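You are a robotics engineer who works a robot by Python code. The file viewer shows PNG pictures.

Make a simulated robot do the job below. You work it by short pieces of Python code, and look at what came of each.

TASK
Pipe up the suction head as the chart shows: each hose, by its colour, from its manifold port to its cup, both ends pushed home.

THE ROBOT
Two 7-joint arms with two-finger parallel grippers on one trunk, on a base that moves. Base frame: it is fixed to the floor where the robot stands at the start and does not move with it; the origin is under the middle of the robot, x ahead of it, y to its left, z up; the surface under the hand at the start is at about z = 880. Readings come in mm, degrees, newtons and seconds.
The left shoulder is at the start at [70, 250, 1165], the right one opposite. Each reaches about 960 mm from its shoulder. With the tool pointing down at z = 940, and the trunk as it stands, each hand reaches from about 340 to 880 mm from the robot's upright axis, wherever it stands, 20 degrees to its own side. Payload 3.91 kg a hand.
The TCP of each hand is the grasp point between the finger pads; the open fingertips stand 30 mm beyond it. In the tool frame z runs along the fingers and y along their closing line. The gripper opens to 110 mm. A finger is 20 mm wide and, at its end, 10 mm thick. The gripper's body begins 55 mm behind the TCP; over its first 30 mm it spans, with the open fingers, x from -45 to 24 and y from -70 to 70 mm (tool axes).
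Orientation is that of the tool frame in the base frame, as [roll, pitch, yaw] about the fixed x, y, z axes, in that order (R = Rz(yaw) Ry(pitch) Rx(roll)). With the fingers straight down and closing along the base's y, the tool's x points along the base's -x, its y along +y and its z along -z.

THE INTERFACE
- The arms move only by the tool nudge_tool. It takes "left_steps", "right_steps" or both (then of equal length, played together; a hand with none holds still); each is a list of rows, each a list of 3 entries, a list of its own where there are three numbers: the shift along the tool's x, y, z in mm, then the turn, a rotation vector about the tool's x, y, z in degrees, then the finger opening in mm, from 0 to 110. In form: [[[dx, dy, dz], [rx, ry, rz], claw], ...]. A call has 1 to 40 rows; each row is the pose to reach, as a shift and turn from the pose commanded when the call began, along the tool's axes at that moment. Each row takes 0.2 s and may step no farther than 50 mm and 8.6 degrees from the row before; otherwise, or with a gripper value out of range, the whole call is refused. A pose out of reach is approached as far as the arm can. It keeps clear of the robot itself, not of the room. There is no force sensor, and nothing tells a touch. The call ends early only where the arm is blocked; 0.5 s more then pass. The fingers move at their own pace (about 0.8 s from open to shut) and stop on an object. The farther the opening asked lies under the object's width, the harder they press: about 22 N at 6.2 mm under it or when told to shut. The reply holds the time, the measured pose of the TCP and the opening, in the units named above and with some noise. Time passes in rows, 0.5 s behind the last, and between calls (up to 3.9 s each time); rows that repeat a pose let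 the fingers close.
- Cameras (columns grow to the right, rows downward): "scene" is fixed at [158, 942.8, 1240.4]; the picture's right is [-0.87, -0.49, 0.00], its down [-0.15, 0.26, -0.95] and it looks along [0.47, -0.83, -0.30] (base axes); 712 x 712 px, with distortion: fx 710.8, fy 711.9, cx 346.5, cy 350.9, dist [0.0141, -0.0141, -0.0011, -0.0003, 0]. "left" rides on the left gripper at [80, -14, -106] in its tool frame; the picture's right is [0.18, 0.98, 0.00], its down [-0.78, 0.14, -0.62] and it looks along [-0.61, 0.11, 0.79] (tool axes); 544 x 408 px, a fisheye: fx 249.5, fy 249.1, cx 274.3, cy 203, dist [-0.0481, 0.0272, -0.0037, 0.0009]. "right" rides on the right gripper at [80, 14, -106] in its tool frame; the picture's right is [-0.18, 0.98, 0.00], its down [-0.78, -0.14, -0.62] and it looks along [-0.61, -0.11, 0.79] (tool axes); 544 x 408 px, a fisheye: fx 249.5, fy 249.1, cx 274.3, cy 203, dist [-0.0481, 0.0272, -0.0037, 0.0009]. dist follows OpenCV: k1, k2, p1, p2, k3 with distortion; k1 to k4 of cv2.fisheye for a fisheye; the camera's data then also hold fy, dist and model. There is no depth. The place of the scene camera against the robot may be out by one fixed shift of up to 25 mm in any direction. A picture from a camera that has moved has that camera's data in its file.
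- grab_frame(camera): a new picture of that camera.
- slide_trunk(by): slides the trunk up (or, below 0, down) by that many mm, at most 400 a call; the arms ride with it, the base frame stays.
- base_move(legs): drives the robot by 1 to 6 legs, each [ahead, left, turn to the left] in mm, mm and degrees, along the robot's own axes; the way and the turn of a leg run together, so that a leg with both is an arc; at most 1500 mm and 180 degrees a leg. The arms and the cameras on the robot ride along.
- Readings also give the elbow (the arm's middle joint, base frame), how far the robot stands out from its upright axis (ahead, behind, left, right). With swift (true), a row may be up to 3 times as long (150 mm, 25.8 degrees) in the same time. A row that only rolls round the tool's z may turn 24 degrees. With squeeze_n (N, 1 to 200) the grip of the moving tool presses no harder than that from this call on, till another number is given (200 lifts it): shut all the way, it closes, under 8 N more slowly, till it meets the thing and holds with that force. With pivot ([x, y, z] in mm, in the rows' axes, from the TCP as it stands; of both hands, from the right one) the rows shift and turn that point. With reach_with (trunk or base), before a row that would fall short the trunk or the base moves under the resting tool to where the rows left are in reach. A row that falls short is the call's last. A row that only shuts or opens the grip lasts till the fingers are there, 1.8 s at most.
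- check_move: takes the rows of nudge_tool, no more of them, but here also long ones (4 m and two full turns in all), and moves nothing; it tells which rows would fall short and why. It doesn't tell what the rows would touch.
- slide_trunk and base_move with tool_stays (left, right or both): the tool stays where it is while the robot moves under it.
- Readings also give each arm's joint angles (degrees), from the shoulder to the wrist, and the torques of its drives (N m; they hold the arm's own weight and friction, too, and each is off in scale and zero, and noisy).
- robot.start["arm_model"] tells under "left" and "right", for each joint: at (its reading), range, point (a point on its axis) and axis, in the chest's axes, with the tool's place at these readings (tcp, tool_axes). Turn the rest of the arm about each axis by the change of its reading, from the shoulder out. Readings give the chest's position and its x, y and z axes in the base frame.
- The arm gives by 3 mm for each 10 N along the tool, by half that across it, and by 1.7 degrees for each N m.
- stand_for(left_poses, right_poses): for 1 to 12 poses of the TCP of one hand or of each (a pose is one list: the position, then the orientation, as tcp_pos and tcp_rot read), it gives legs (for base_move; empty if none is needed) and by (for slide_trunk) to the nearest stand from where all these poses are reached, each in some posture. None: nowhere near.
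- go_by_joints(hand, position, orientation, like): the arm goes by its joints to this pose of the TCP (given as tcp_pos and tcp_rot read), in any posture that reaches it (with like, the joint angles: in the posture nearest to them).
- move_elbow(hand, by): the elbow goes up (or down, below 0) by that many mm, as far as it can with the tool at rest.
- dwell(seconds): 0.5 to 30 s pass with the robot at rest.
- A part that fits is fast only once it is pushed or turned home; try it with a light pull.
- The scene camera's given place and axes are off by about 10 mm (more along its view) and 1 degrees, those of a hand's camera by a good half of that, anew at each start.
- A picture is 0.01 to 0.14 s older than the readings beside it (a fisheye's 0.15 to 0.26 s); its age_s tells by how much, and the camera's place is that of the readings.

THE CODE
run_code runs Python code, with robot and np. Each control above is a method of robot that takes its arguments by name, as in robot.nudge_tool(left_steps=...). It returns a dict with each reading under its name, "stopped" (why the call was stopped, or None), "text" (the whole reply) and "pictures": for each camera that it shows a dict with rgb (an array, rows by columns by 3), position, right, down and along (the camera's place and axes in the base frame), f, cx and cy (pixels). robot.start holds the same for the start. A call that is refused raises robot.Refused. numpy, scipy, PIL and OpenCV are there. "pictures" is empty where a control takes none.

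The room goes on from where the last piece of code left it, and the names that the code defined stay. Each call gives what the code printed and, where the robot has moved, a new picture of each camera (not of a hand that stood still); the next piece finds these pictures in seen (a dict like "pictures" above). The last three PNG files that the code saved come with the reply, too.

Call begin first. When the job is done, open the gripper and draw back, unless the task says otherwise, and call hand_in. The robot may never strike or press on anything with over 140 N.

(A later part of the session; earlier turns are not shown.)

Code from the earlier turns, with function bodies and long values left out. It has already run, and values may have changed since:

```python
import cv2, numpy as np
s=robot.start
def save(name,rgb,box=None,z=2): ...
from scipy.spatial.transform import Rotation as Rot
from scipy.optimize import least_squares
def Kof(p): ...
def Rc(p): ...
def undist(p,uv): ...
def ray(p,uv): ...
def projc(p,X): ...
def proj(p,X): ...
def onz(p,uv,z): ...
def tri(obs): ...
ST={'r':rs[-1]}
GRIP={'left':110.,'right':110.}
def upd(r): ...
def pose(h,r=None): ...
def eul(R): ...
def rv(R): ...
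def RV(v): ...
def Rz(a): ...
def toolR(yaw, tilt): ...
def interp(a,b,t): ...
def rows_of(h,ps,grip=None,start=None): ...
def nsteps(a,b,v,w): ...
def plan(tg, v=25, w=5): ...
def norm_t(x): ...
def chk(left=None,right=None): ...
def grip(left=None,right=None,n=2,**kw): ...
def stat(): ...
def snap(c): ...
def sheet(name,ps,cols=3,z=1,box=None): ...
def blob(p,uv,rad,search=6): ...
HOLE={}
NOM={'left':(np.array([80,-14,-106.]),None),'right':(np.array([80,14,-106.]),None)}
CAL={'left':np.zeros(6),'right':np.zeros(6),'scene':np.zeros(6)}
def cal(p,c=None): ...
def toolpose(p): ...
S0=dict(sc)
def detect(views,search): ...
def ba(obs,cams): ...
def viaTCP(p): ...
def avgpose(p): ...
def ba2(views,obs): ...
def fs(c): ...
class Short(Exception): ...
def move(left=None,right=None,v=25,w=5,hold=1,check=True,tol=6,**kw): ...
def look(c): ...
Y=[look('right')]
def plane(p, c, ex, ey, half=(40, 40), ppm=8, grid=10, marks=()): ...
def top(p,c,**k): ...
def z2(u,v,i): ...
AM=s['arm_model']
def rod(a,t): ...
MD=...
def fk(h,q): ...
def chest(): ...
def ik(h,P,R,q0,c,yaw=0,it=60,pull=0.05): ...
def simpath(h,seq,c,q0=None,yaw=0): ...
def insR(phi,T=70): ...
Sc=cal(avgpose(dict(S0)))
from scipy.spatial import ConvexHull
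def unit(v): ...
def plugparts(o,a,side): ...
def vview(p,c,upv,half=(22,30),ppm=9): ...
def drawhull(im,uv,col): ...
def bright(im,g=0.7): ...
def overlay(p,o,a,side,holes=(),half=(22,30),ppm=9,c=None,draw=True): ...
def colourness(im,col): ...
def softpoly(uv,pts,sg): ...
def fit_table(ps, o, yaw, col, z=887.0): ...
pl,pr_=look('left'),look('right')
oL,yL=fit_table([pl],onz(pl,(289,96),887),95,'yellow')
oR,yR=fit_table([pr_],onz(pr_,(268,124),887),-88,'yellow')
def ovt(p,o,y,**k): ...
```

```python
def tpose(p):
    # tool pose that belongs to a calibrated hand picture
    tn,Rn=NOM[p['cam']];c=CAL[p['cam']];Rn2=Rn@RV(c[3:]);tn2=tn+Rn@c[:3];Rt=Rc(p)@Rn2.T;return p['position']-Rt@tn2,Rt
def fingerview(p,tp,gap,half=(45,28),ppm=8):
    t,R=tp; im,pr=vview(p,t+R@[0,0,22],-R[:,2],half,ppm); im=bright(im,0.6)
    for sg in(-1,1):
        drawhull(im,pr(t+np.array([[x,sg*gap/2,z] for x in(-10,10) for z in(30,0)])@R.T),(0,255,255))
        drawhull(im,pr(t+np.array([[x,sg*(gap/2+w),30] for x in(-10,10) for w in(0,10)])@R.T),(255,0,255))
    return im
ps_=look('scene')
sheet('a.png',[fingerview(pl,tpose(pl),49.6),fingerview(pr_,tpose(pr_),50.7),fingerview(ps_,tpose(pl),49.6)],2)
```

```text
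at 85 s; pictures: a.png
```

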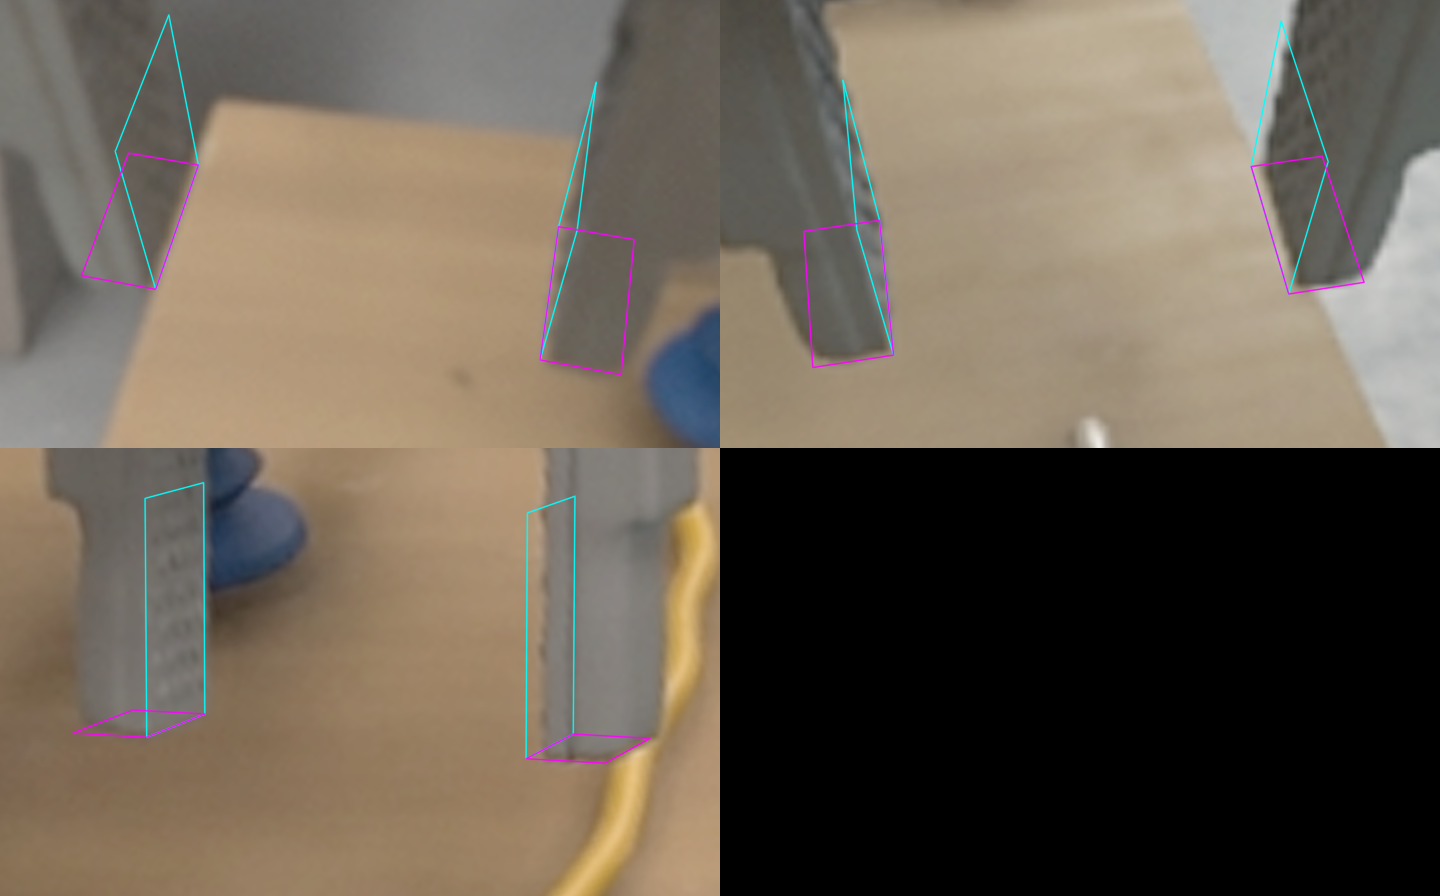

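```python
TG=20.
def grasp_pose(o,yaw,dz=0,t=TG,hc=1.5,sc_=3.5):
    R=toolR(yaw,t);a=Rz(yaw)[:,0]
    tip=np.array([o[0],o[1],880+hc+10*np.sin(np.radians(t))+dz])-a*(sc_+10*np.cos(np.radians(t)))
    return tip-30*R[:,2],R
def rel(left=None,right=None,n=1,hold=1,**kw):
    # relative move, base axes: (shift, rotvec)
    a={}
    for h,d in(('left',left),('right',right)):
        if d is None: continue
        if not isinstance(d,tuple): d=(d,[0,0,0])
        R=pose(h)[1];dp=R.T@np.array(d[0],float);dr=R.T@np.array(d[1],float)
        rows=[[(dp*(k+1)/n).tolist(),(dr*(k+1)/n).tolist(),GRIP[h]] for k in range(n)];a[h+'_steps']=rows+[rows[-1]]*hold
    r=upd(robot.nudge_tool(**a,**kw))
    if r['stopped']: raise Short(r['text'])
    return r
def fine(left=None,right=None,it=2,tol=0.7):
    tg={h:x for h,x in(('left',left),('right',right)) if x is not None}
    for i in range(it+1):
        d={}
        for h,(P,R) in tg.items():
            p,Rm=tpose(look(h));e=P-p;er=rv(R@Rm.T)
            if np.linalg.norm(e)>tol or np.linalg.norm(er)>0.4: d[h]=(e,er)
            if i==it or h not in d: print('  fine',h,e,er)
        if not d or i==it: break
        rel(**d)
grip(left=34,right=34,n=1)
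move(left=grasp_pose(oL,yL,14),right=grasp_pose(oR,yR,14),v=15)
fine(left=grasp_pose(oL,yL,14),right=grasp_pose(oR,yR,14),it=1)
pl,pr_=look('left'),look('right')
oL2,yL2=fit_table([pl],oL,yL,'yellow'); oR2,yR2=fit_table([pr_],oR,yR,'yellow');print(oL2,yL2,oR2,yR2);stat()
sheet('a.png',[ovt(pl,oL2,yL2),ovt(pr_,oR2,yR2)],2)
```

```text
gap 33.7 34.1
  fine left [ 0.11 -1.89  0.6 ] [-0.05 -0.16  0.13]
  fine right [-0.8   2.12  1.  ] [-0.03  0.03 -0.1 ]
[291.31 438.64 887.  ] 93.13187584772683 [308.36  58.77 887.  ] -88.10368853666316
left [293.3, 414.3, 926.8] [179.8, 20.0, -87.9] gap 33.7 q [83.0, 32.1, -106.3, 110.1, 74.4, -93.4, 172.9] elb [215.3, 691.7, 1216.1]
right [306.7, 79.6, 925.9] [180.0, 19.9, 92.9] gap 34.1 q [77.7, 33.1, -99.4, 109.0, -110.4, 97.7, -14.1] elb [207.4, -206.1, 1186.5]
base [-202.6, 244.0, 0.1] chest [-194.4, 245.2, 1264.3] out [563.0, 290.0, 522.0, 524.0] t 88.6
at 89 s; pictures: scene, right, left, a.png
```

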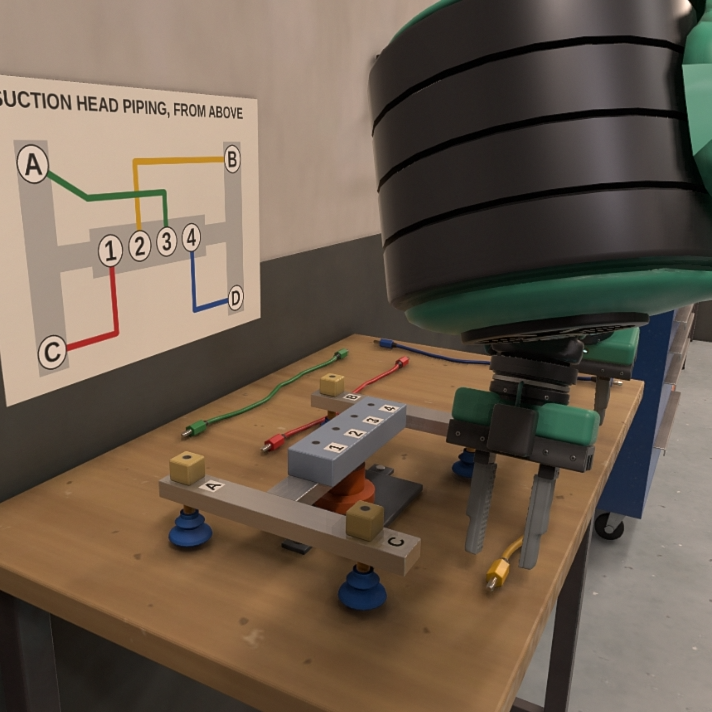

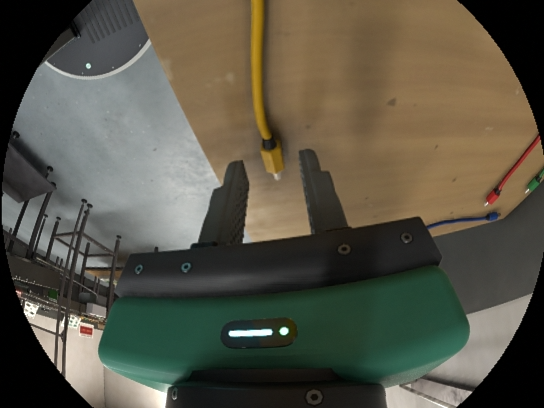

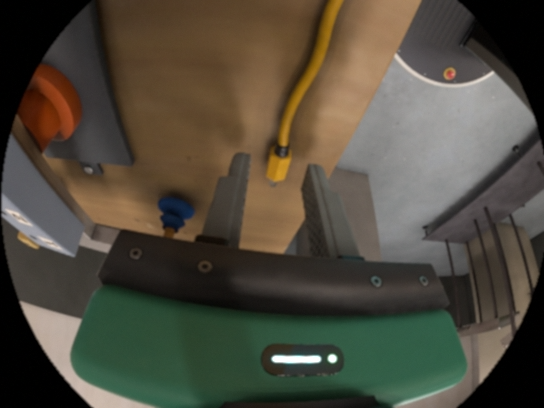

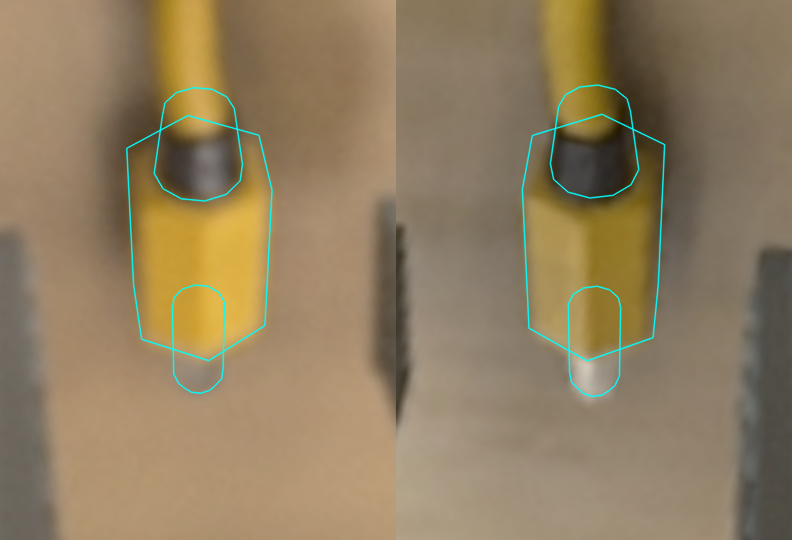

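```python
def both():
    out=[]
    for h,o,y,ref in(('left',oL2,yL2,pl),('right',oR2,yR2,pr_)):
        raw=snap(h);q=dict(ref);q['rgb']=raw['rgb'];f,_=fit_table([q],o,y,'yellow')
        out.append('%s tcp %s pic %s vis %s'%(h[0],pose(h)[0]-base0[h],toolpose(raw)[0]-base0[h],(o-f)[:2]))
    print(' | '.join(out))
base0={h:pose(h)[0] for h in('left','right')}
both()
for d in ([0,0,0],[0,0,0],[0,1,0],[0,1,0],[0,1,0],[0,-1,0],[0,-1,0],[0,-1,0],[1,0,0],[1,0,0],[-1,0,0],[-1,0,0]):
    rel(left=d,right=d,hold=2);print(d,end=' ');both()
```

```text
l tcp [0. 0. 0.] pic [ 0.59  0.6  -0.59] vis [0.02 0.01] | r tcp [0. 0. 0.] pic [ 1.27 -0.23  0.42] vis [0.04 0.04]
[0, 0, 0] l tcp [ 0.  -0.4 -0.3] pic [ 0.59  0.31 -0.78] vis [-0.35  0.54] | r tcp [0.1 0.  0. ] pic [ 1.27 -0.24  0.43] vis [0.08 0.06]
[0, 0, 0] l tcp [ 0.  -0.4 -0.2] pic [ 0.61  0.31 -0.79] vis [-0.32  0.53] | r tcp [0. 0. 0.] pic [ 1.27 -0.24  0.43] vis [0.08 0.07]
[0, 1, 0] l tcp [-0.3  0.  -0.1] pic [ 0.3   0.71 -0.59] vis [-0.72  1.14] | r tcp [-0.3  0.4  0.2] pic [0.97 0.16 0.53] vis [-0.29  0.32]
[0, 1, 0] l tcp [ 0.5 -1.1  0. ] pic [ 0.5   0.58 -1.43] vis [-0.04  2.67] | r tcp [-0.1  2.4  0.4] pic [0.35 2.35 0.77] vis [-0.13  1.88]
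[0, 1, 0] l tcp [ 0.5 -1.1  0. ] pic [ 0.49  0.48 -1.53] vis [0.03 2.78] | r tcp [0.4 4.6 2.4] pic [0.38 4.85 2.09] vis [-0.17  2.21]
[0, -1, 0] l tcp [ 0.5 -1.2  0. ] pic [ 0.49  0.48 -1.53] vis [-0.07  2.7 ] | r tcp [0.3 3.3 3.6] pic [0.33 2.74 3.08] vis [-0.46  0.32]
[0, -1, 0] l tcp [ 0.5  0.3 -0.8] pic [ 1.12  0.38 -0.4 ] vis [0.25 2.44] | r tcp [-0.1  2.4  1. ] pic [0.72 0.83 2.98] vis [-0.25  0.72]
[0, -1, 0] l tcp [ 0.  -0.9 -0.5] pic [ 1.25 -1.08 -0.27] vis [0.2 1.1] | r tcp [-0.3  1.3  2.1] pic [-0.29  2.02  1.84] vis [-0.   -0.22]
[1, 0, 0] l tcp [ 0.2 -0.6 -1.2] pic [ 2.92 -0.05 -1.6 ] vis [1.81 0.48] | r tcp [-0.1  0.8  2.3] pic [-0.19  1.62  2.04] vis [ 0.02 -0.93]
[1, 0, 0] l tcp [ 1.2 -0.9 -1.8] pic [ 3.11 -0.55 -1.4 ] vis [2.11 0.52] | r tcp [2.4 1.4 2.6] pic [2.58 0.84 2.58] vis [ 2.12 -0.67]
[-1, 0, 0] l tcp [ 0.8 -0.5 -1.6] pic [ 2.71 -0.15 -1.3 ] vis [1.79 0.6 ] | r tcp [1.2 2.6 1.3] pic [1.02 0.62 0.85] vis [0.63 0.12]
[-1, 0, 0] l tcp [ 1.  -0.5 -0.5] pic [ 0.78 -0.22 -2.02] vis [0.5  0.05] | r tcp [-0.7  1.7  2.4] pic [0.22 2.29 0.68] vis [-0.55 -0.27]
at 98 s; pictures: scene
```

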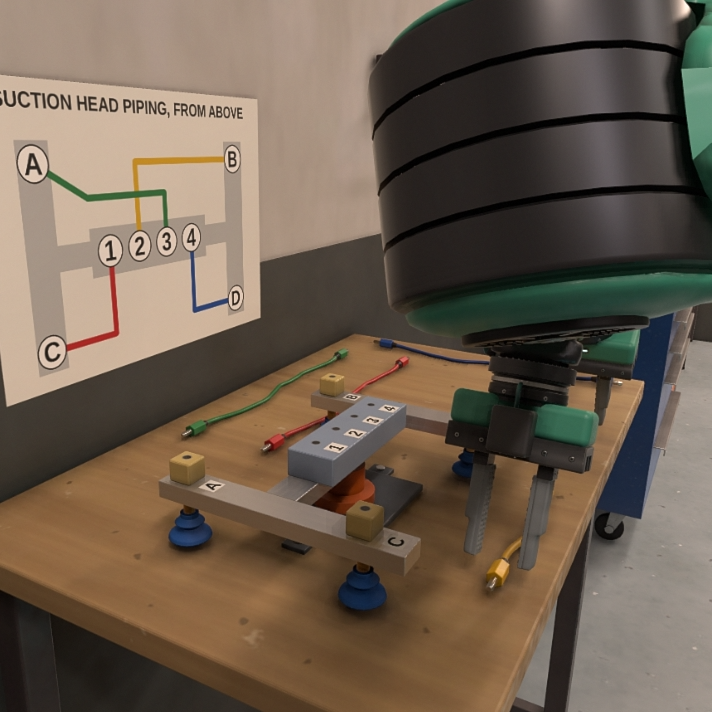

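```python
oL=np.array([291.3,438.0,887]);yL=92.5;oR=np.array([308.4,58.8,887]);yR=-87.4
def toward(left=None,right=None,n=2,hold=2,gain=1.0):
    d={}
    for h,x in(('left',left),('right',right)):
        if x is None: continue
        p,Rm=tpose(look(h)); d[h]=((x[0]-p)*gain,rv(x[1]@Rm.T)*gain)
    rel(**d,n=n,hold=hold)
    for h,x in(('left',left),('right',right)):
        if x is None: continue
        p,Rm=tpose(look(h)); print('  left to go',h,x[0]-p,rv(x[1]@Rm.T))
toward(left=grasp_pose(oL,yL),right=grasp_pose(oR,yR),n=4)
pl,pr_,ps_=look('left'),look('right'),look('scene')
for p,o,y in((pl,oL,yL),(pr_,oR,yR)):
    f,yy=fit_table([p],o,y,'yellow');t,R=tpose(p);print(f,yy,'in tool',R.T@(f-t))
sheet('a.png',[fingerview(pl,tpose(pl),33.7),fingerview(pr_,tpose(pr_),34.1),fingerview(ps_,tpose(pl),33.7),fingerview(ps_,tpose(pr_),33.7)],2)
```

```text
left to go left [ 1.99  0.33 -0.13] [ 0.32  0.08 -0.11]
  left to go right [-0.92  1.57 -0.41] [0.07 0.02 0.25]
[290.53 436.18 887.  ] 93.08123956443434 in tool [-11.51  -1.16  31.98]
[308.71  58.9  887.  ] -88.63196497536366 in tool [-11.06  -0.45  32.27]
at 99 s; pictures: scene, right, left, a.png
```

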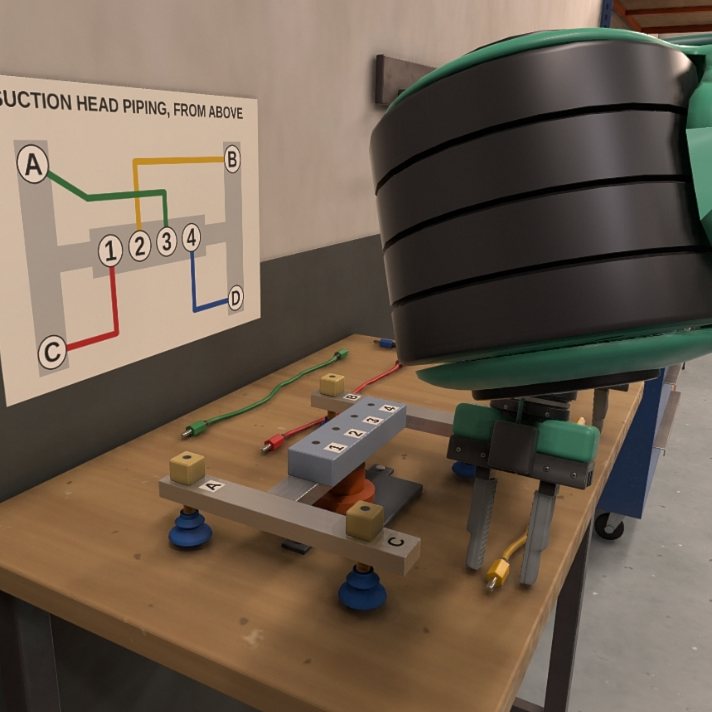

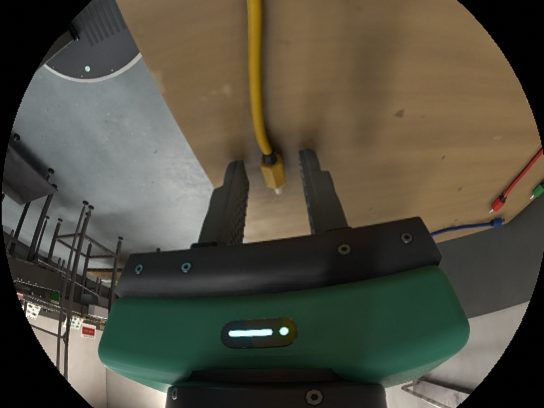

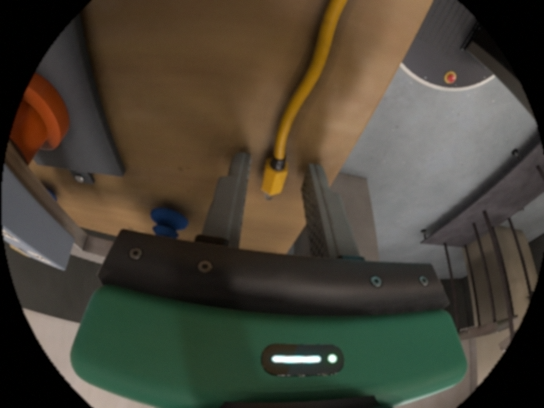

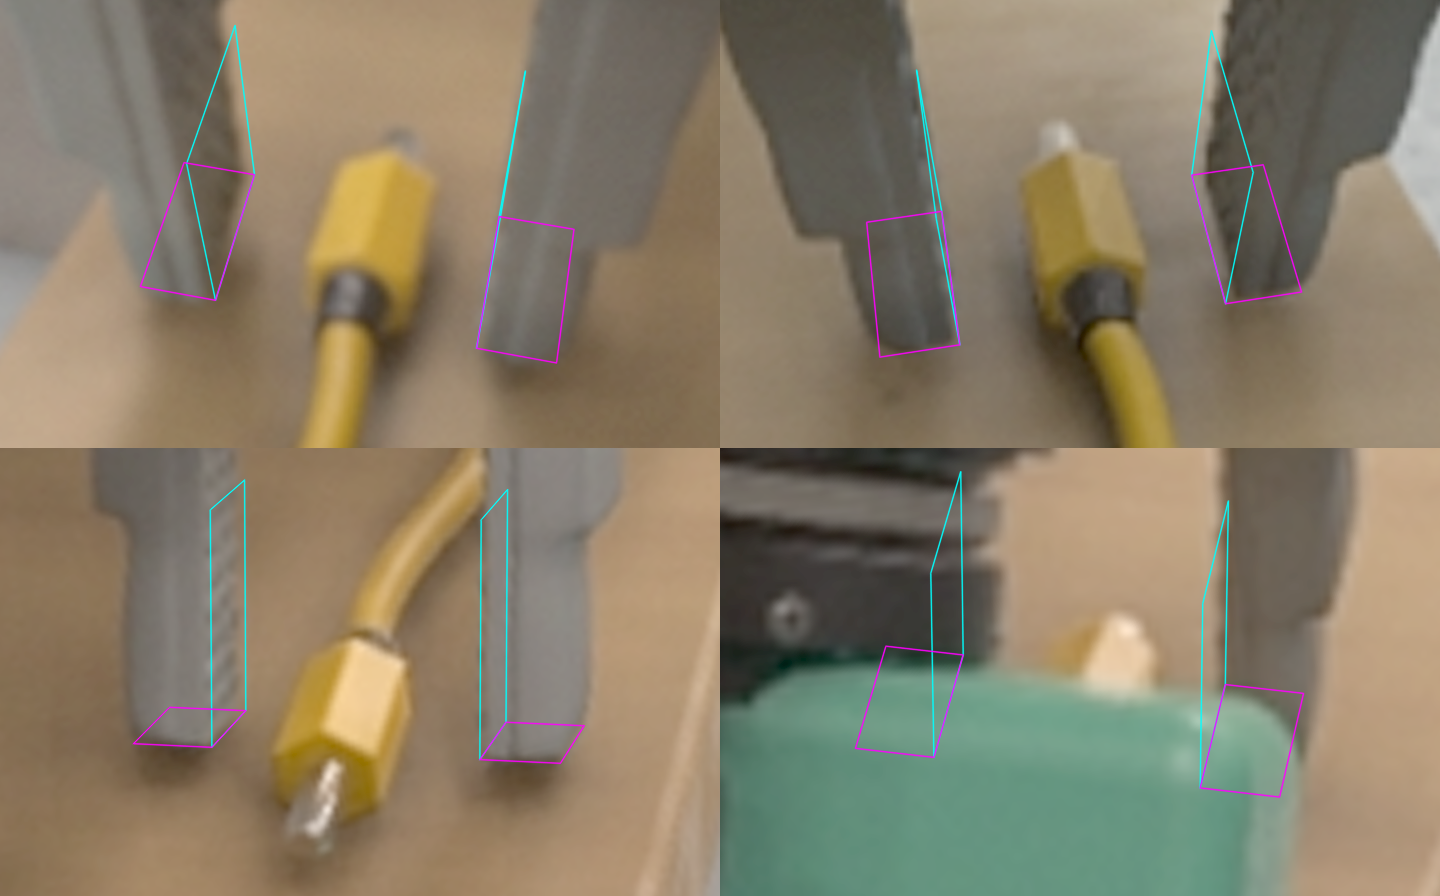

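```python
rel(left=[0.8,-1.6,0],right=[0,1.8,0],hold=2)
pl,pr_=look('left'),look('right')
for p,o,y in((pl,oL,yL),(pr_,oR,yR)):
    f,yy=fit_table([p],o,y,'yellow');t,R=tpose(p);print(f,yy,'in tool',R.T@(f-t))
grip(left=20,right=20,n=1);grip(left=0,right=0,n=4)
pl,pr_,ps_=look('left'),look('right'),look('scene')
A_T=np.array([-np.cos(np.radians(TG)),0,np.sin(np.radians(TG))])
INH={'left':(np.array([-12.8,0,32.4]),A_T.copy()),'right':(np.array([-12.8,0,32.4]),A_T.copy())}
def plugw(h,tp): t,R=tp; return t+R@INH[h][0],R@INH[h][1],R[:,1]
sheet('a.png',[overlay(pl,*plugw('left',tpose(pl))),overlay(ps_,*plugw('left',tpose(pl))),overlay(pr_,*plugw('right',tpose(pr_)))],3);stat()
```

```text
[291.93 435.65 887.  ] 93.46174872432934 in tool [-11.98   0.1   31.7 ]
[308.87  60.79 887.  ] -88.61014381327392 in tool [-12.2   -0.41  32.24]
gap 19.8 20.7
gap 13.5 13.6
left [291.7, 414.1, 912.6] [-180.0, 19.7, -87.4] gap 13.5 q [80.4, 32.4, -104.8, 109.6, 72.5, -93.7, 172.9] elb [209.8, 693.4, 1201.8]
right [308.3, 83.1, 913.6] [-179.8, 20.0, 92.4] gap 13.6 q [76.7, 32.5, -99.8, 107.7, -111.1, 97.0, -13.8] elb [210.6, -202.5, 1180.2]
base [-202.6, 244.1, 0.1] chest [-195.2, 245.5, 1262.9] out [564.0, 290.0, 523.0, 521.0] t 101.7
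at 102 s; pictures: scene, right, left, a.png
```

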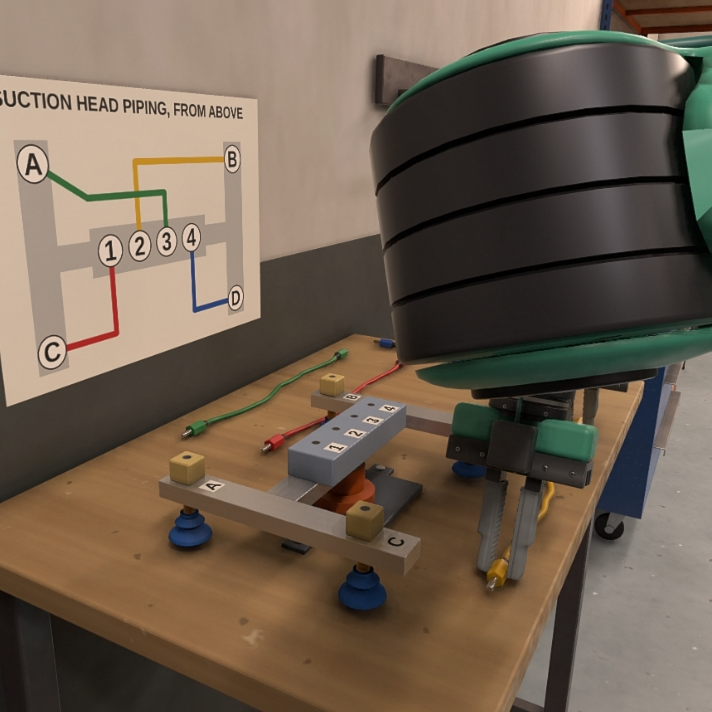

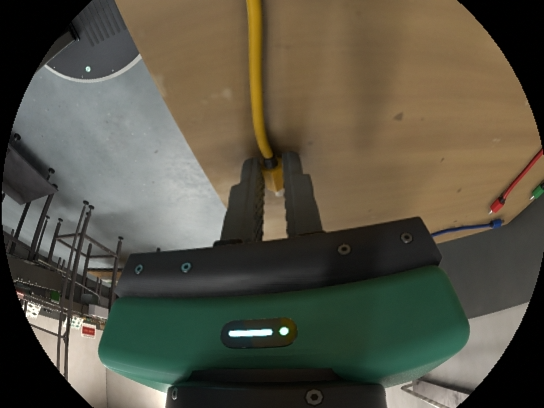

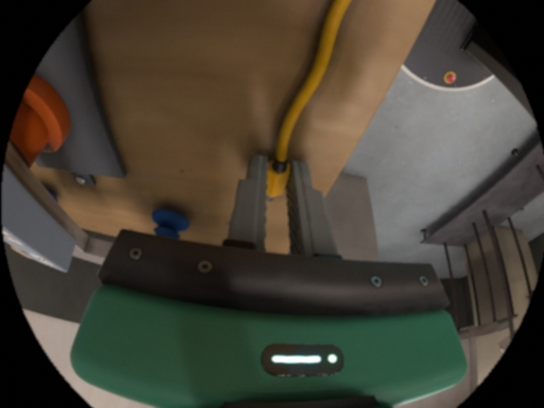

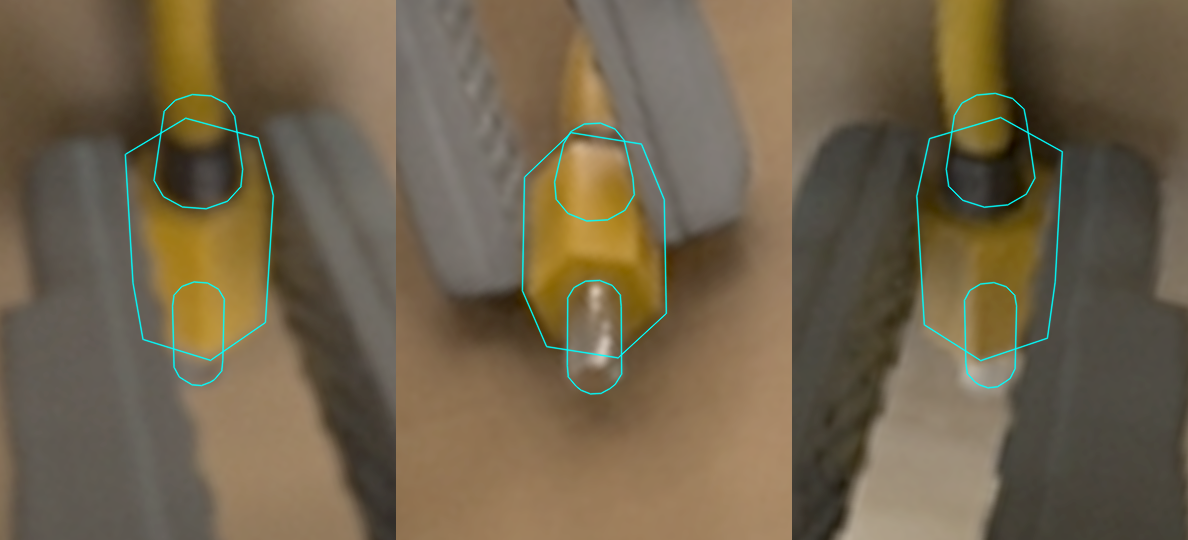

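```python
def pp(h,o,R): return np.array(o,float)-R@INH[h][0],R
def archposes(c,head,th,d):
    u=Rz(head)[:,0];c=np.array(c,float)
    return pp('left',c+u*d/2,toolR(head,TG-th)),pp('right',c-u*d/2,toolR(head+180,TG-th))
seq=[archposes([300,248,930],92.5,3,368),archposes([305,248,1000],90,12,358),archposes([315,248,1050],90,35,335)]
move(left=[a for a,b in seq],right=[b for a,b in seq],v=15,w=4);stat()
```

```text
left [314.5, 409.1, 1086.2] [-179.7, -15.1, -90.0] gap 13.5 q [84.6, 49.5, -82.5, 116.0, 94.1, -80.6, 155.8] elb [139.1, 785.9, 1241.6]
right [314.3, 83.9, 1083.7] [179.8, -14.9, 90.0] gap 0.0 q [80.1, 49.2, -77.3, 116.5, -88.0, 83.7, -23.4] elb [145.7, -293.3, 1224.5]
base [-202.6, 244.1, 0.1] chest [-196.4, 244.6, 1265.3] out [572.0, 290.0, 614.0, 615.0] t 104.9
at 105 s; pictures: scene, right, left
```

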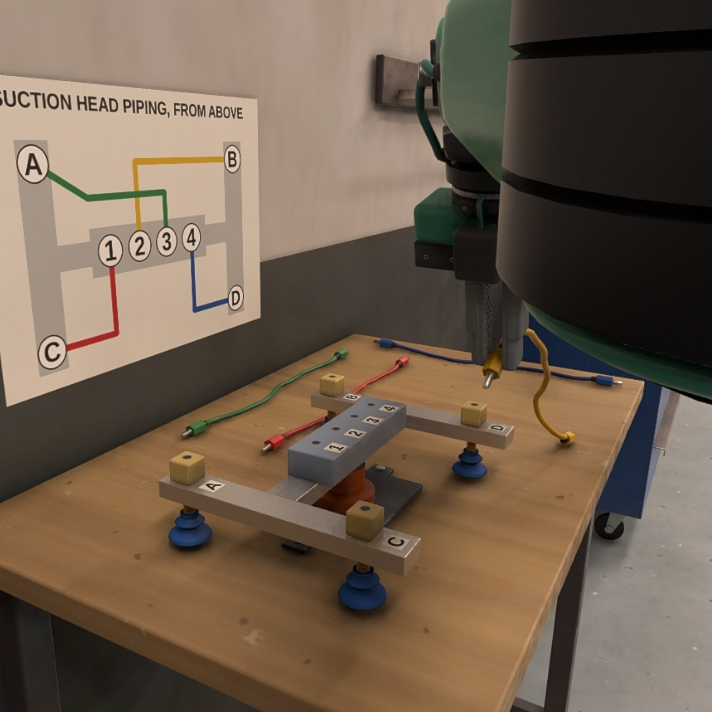

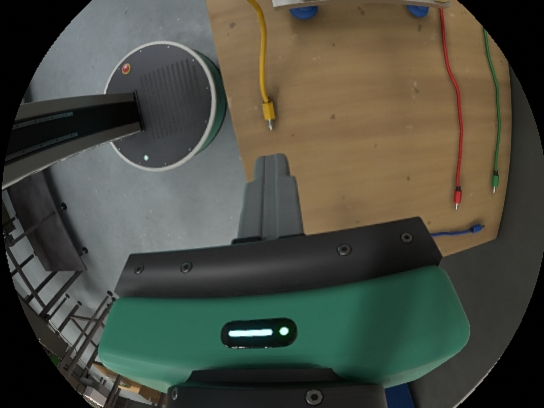

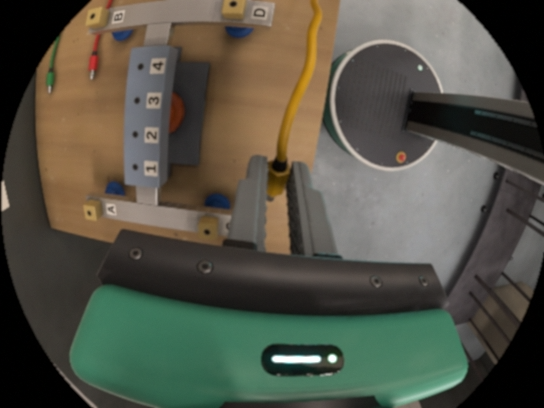

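```python
pl,pr_,ps_=look('left'),look('right'),look('scene')
sheet('a.png',[overlay(pl,*plugw('left',tpose(pl))),overlay(ps_,*plugw('left',tpose(pl))),overlay(ps_,*plugw('left',tpose(pl)),draw=False)],3)
f,yy=fit_table([pr_],onz(pr_,(270,119),887),-88,'yellow');print(f,yy)
sheet('b.png',[ovt(pr_,f,yy),ovt(ps_,f,yy)],2)
```

```text
[308.59 109.7  887.  ] -95.2402495851078
at 106 s; pictures: a.png, b.png
```

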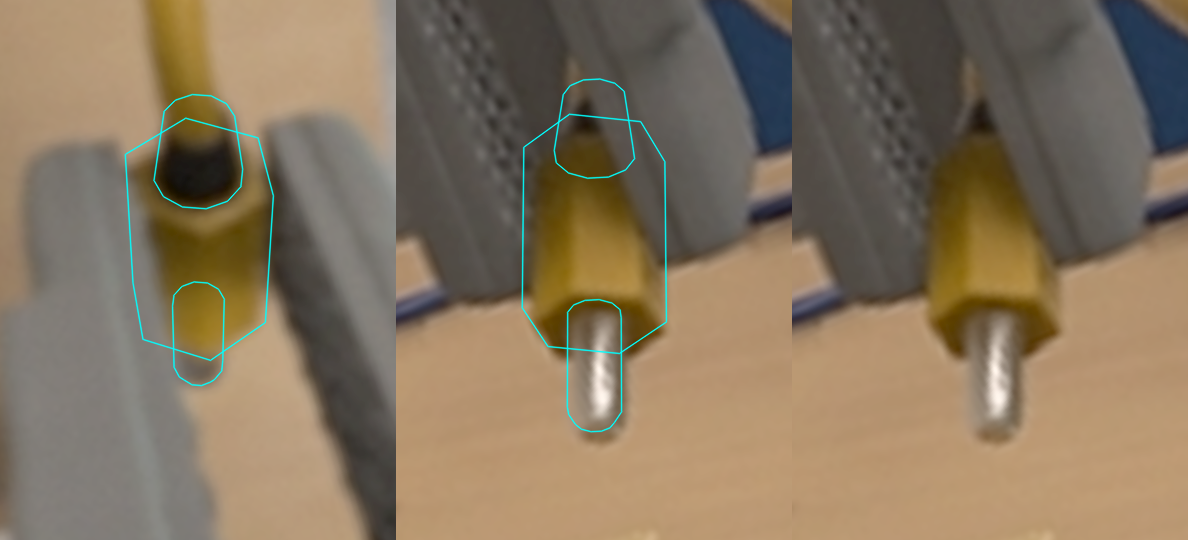

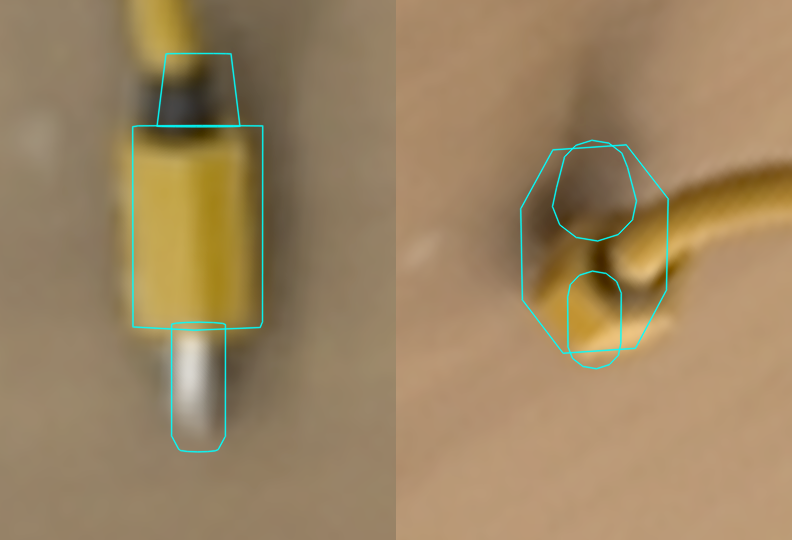

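```python
move(right=([308,60,1000],toolR(-90,20)))
move(left=[pp('left',[305,445,980],toolR(92,8)),pp('left',[300,455,920],toolR(92,20)),pp('left',[300,455,890],toolR(92,20))],v=15,w=4)
def wrench(h,tau0,r=None):
    r=r or ST['r'];p,R,pts,axs=fk(h,r[h+'_joint angles']);Rch=np.array(r['chest axes']).T
    J=np.cross(axs,p+R@[0,0,28]-pts)/1000;dt=np.array(r[h+'_joint torques'])-tau0
    W=np.array([1,1,1,1,2.5,2.5,2.5]);F=np.linalg.lstsq(J*W[:,None],dt*W,rcond=None)[0];return -Rch@F
def tau(h): return np.array(ST['r'][h+'_joint torques'])
grip(right=34,n=1)
move(right=grasp_pose([345,20,0],-90,12),v=15);rel(right=[0,0,-6],n=2);t0=tau('right')
for i in range(10):
    rel(right=[0,0,-1.2],hold=1);p=look('right');t,R=tpose(p);F=wrench('right',t0);print(i,'corner z %.1f'%(t+R@[10,0,30])[2],F,tau('right')-t0)
    if F[2]>9: break
rel(right=[0,0,30],n=2)
```

```text
gap 13.5 33.9
0 corner z 885.7 [0.06 0.31 0.91] [-0.56  0.79 -0.04  0.29  0.02 -0.14 -0.03]
1 corner z 885.1 [0.18 0.35 0.3 ] [-0.37  0.79  0.18  0.33  0.02 -0.07  0.  ]
2 corner z 883.3 [ 0.92 -0.38 -0.82] [ 0.01 -0.05  0.17  0.7   0.14  0.01  0.08]
3 corner z 882.0 [ 0.44  0.07 -0.53] [-0.33  0.77  0.81  0.54  0.06 -0.04  0.06]
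4 corner z 880.4 [ 0.19 -0.21  0.08] [-0.17 -0.08  0.02  0.25  0.01 -0.03  0.03]
5 corner z 880.1 [0.48 0.64 1.41] [-1.12  1.06 -0.1   0.32  0.09 -0.08 -0.04]
6 corner z 880.1 [ 1.48 -1.7   3.7 ] [-1.92 -1.29 -1.58  0.19  0.61 -0.46  0.06]
7 corner z 880.1 [-0.09 -0.05  6.47] [-2.48  0.89 -2.42  0.42  0.18 -0.78  0.02]
8 corner z 880.1 [-0.82 -0.89  8.79] [-3.35  0.09 -2.79 -0.09  0.16 -1.05  0.02]
9 corner z 880.1 [-1.15 -1.52 10.55] [-3.62 -0.96 -4.02 -0.19  0.1  -1.2   0.05]
at 120 s; pictures: scene, right, left
```

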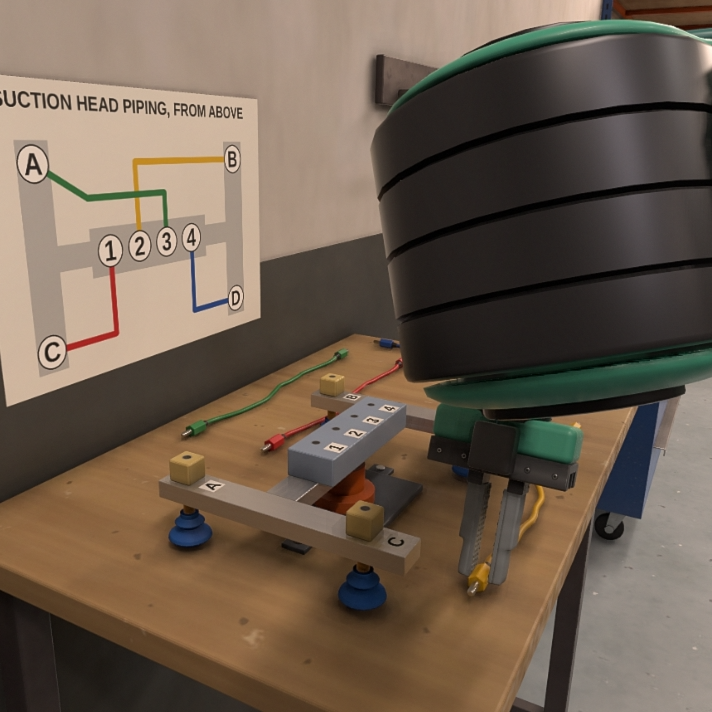

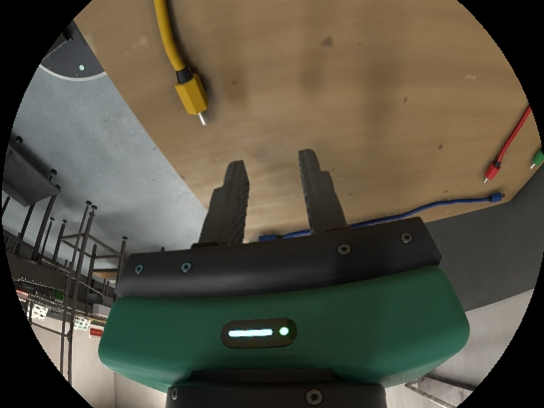

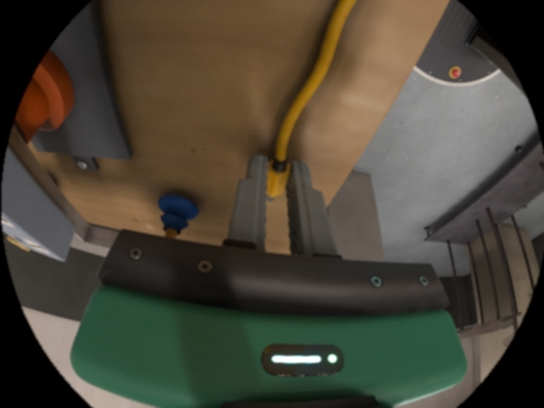

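```python
def touch(h,fz=2.8,step=1.0,maxn=9):
    t0=tau(h)
    for i in range(maxn):
        rel(**{h:[0,0,-step]},hold=1);F=wrench(h,t0);t,R=tpose(look(h));cz=(t+R@[10,0,30])[2]
        if (F[2]>fz and cz<881.8) or F[2]>8: break
    print('  touch',h,i,'corner %.1f'%cz,F);return F
def align(h,o,y,col,dz,it=2,sc_=3.5):
    for i in range(it+1):
        p=look(h);o,y2=fit_table([p],o,y,col);t,R=tpose(p);P,Rg=grasp_pose(o,y2,dz,hc=0,sc_=sc_);e=P-t;er=rv(Rg@R.T)
        if (np.linalg.norm(e[:2])<1.0 and abs(e[2])<1.5 and np.linalg.norm(er)<2) or i==it: break
        rel(**{h:(e,er)},n=int(max(1,np.linalg.norm(e)//5,np.linalg.norm(er)//3)),hold=2)
    print('  align',h,o,'%.1f'%y2,e,er);return o,y2
def intool(h,o,y,col):
    p=look(h);f,yy=fit_table([p],o,y,col);t,R=tpose(p);v=R.T@(f-t);print('  in tool',h,v,'yaw off %.1f'%(((yy-np.degrees(np.arctan2(-R[0,1],R[1,1]))+180)%360)-180));return v,R
# left: open a little, go down to touch
grip(left=24,n=2)
p=look('left');oL,yL=fit_table([p],[300,455,887],92,'yellow');print(oL,yL)
p=look('right');oR,yR=fit_table([p],onz(p,(197,108),887),-88,'yellow');print(oR,yR)
move(right=grasp_pose(oR,yR,16,hc=0),v=12)
oR,yR=align('right',oR,yR,'yellow',3);oL,yL=align('left',oL,yL,'yellow',3)
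touch('right');touch('left')
intool('right',oR,yR,'yellow');intool('left',oL,yL,'yellow');
```

```text
gap 23.4 34.2
[300.23 456.14 887.  ] 91.09285876347823
[309.92  78.87 887.  ] -91.06711815767983
  align right [308.37  79.63 887.  ] -92.0 [-0.18  1.04 -0.47] [-0.13  0.13  0.38]
  align left [301.02 455.51 887.  ] 90.3 [-0.46  0.17 -1.28] [-0.03 -0.02 -1.9 ]
  touch right 6 corner 879.6 [ 0.83 -3.3   6.61]
  touch left 6 corner 878.8 [0.25 0.47 3.78]
  in tool right [-12.07  -0.33  30.16] yaw off 0.4
  in tool left [-12.73   0.31  29.54] yaw off -1.1
at 131 s; pictures: scene, right, left
```

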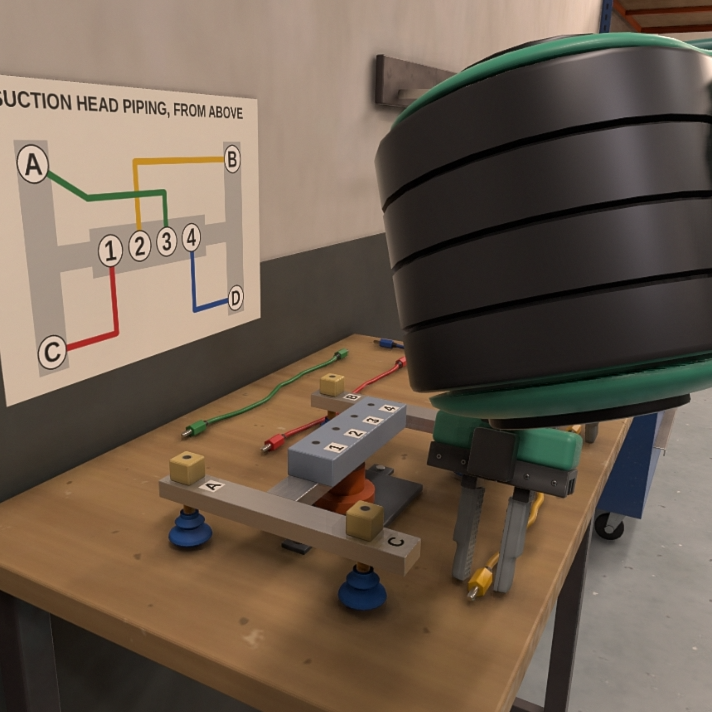

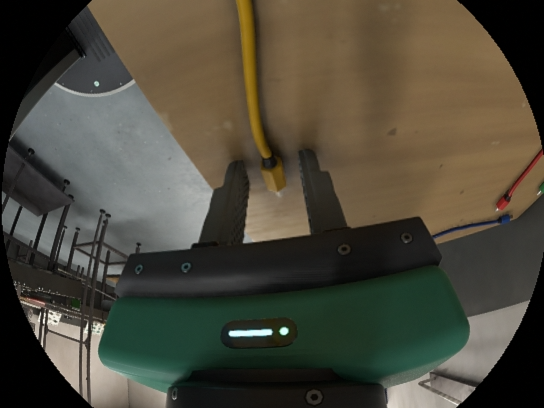

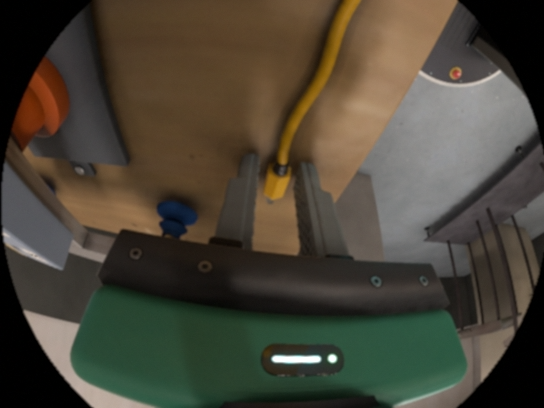

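```python
def intool(h,o,y,col):
    p=look(h);t,R=tpose(p);cz=(t+R@[10,0,30])[2];f,yy=fit_table([p],o,y,col,z=cz+7);v=R.T@(f-t)
    a=R.T@Rz(yy)[:,0];print('  in tool',h,v,a);v[1]=0;a[1]=0;INH[h]=(v,unit(a));return v
intool('right',oR,yR,'yellow');intool('left',oL,yL,'yellow')
grip(left=18,right=18,n=1);grip(left=0,right=0,n=4)
def own(h,p=None,**k):
    p=p or look(h);return overlay(p,*plugw(h,tpose(p)),**k)
ims=[own('left'),own('right')]
rel(left=[0,-1,12],right=[0,1,12],n=3);print(ST['r']['left_finger_gap'],ST['r']['right_finger_gap'])
ims+=[own('left'),own('right')]
rel(left=[0,-4,25],right=[0,4,25],n=4);print(ST['r']['left_finger_gap'],ST['r']['right_finger_gap'])
ims+=[own('left'),own('right')]
sheet('a.png',ims[::2]+ims[1::2],3)
```

```text
in tool right [-12.38  -0.36  30.72] [-0.94  0.01  0.34]
  in tool left [-13.91   0.47  31.28] [-0.94 -0.02  0.34]
gap 19.2 18.8
gap 13.7 13.5
13.6 13.5
13.6 13.5
at 135 s; pictures: scene, right, left, a.png
```

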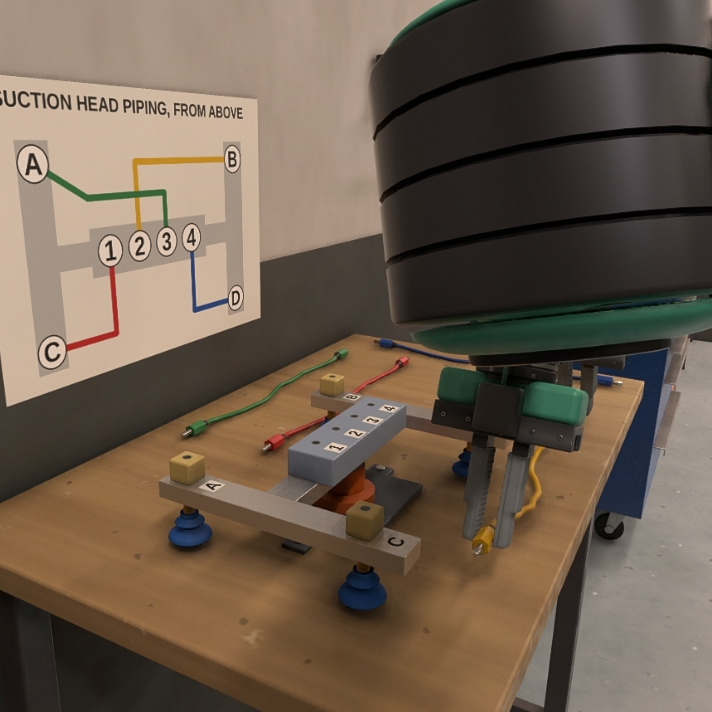

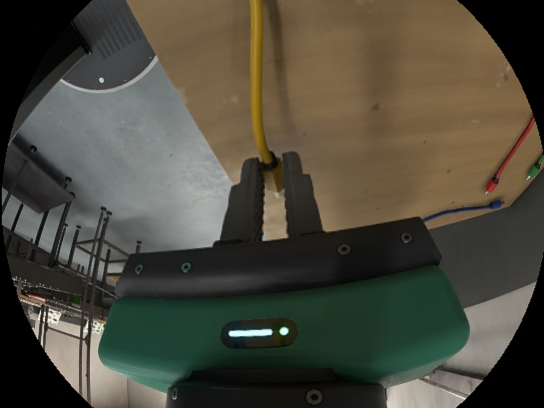

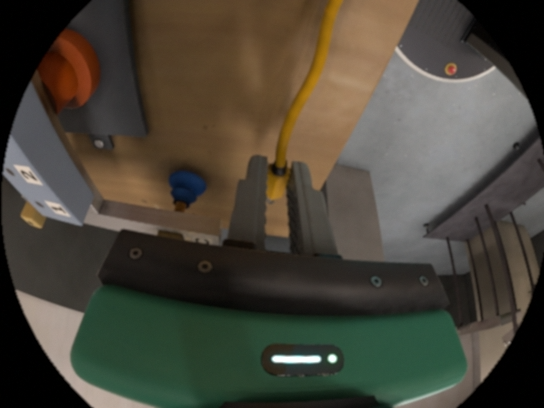

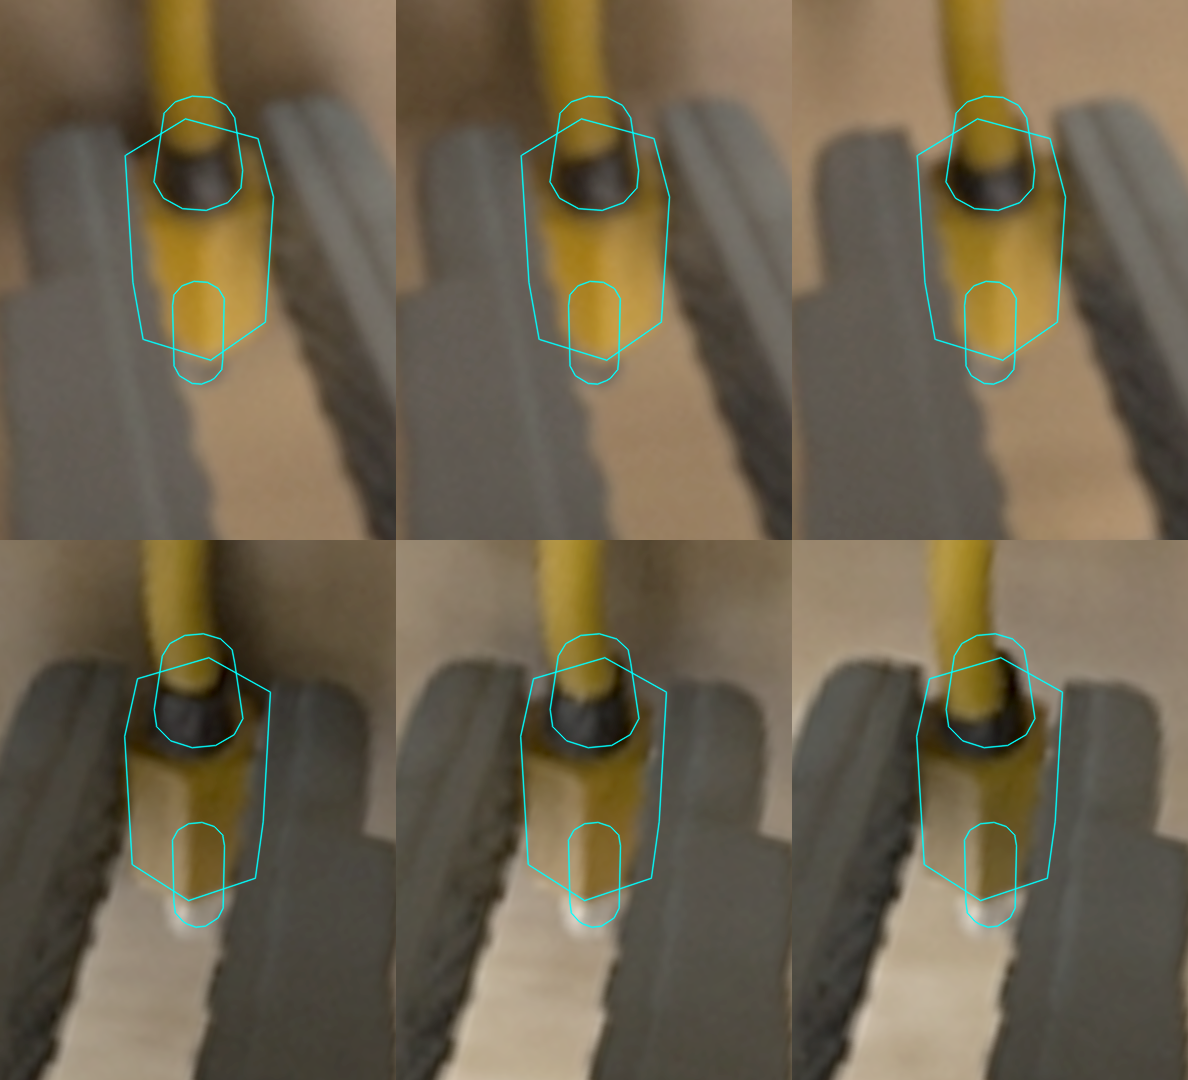

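```python
def plugnow(h): return plugw(h,pose(h))
def gaps(): return ST['r']['left_finger_gap'],ST['r']['right_finger_gap']
def held():
    g=gaps()
    if min(g)<12: raise Short('lost %s'%(g,))
a,b=plugnow('left')[0],plugnow('right')[0];print(a,b,np.linalg.norm(a-b))
ims=[];scs=[]
for c,th,d in (([305,267,945],12,362),([308,267,975],25,348),([312,267,1010],40,325)):
    l_,r_=archposes(c,91,th,d);move(left=l_,right=r_,v=8,w=3);print(th,gaps());held()
    ims+=[own('left'),own('right')];scs.append(look('scene'))
sheet('a.png',ims[::2]+ims[1::2],3)
```

```text
[300.27 450.59 921.4 ] [308.09  82.66 922.19] 368.0170381532632
12 (13.6, 13.5)
   right err [1.43 2.02 1.82] [-0.21  0.3   0.23]
25 (13.6, 13.5)
40 (13.6, 13.5)
at 140 s; pictures: scene, right, left, a.png
```

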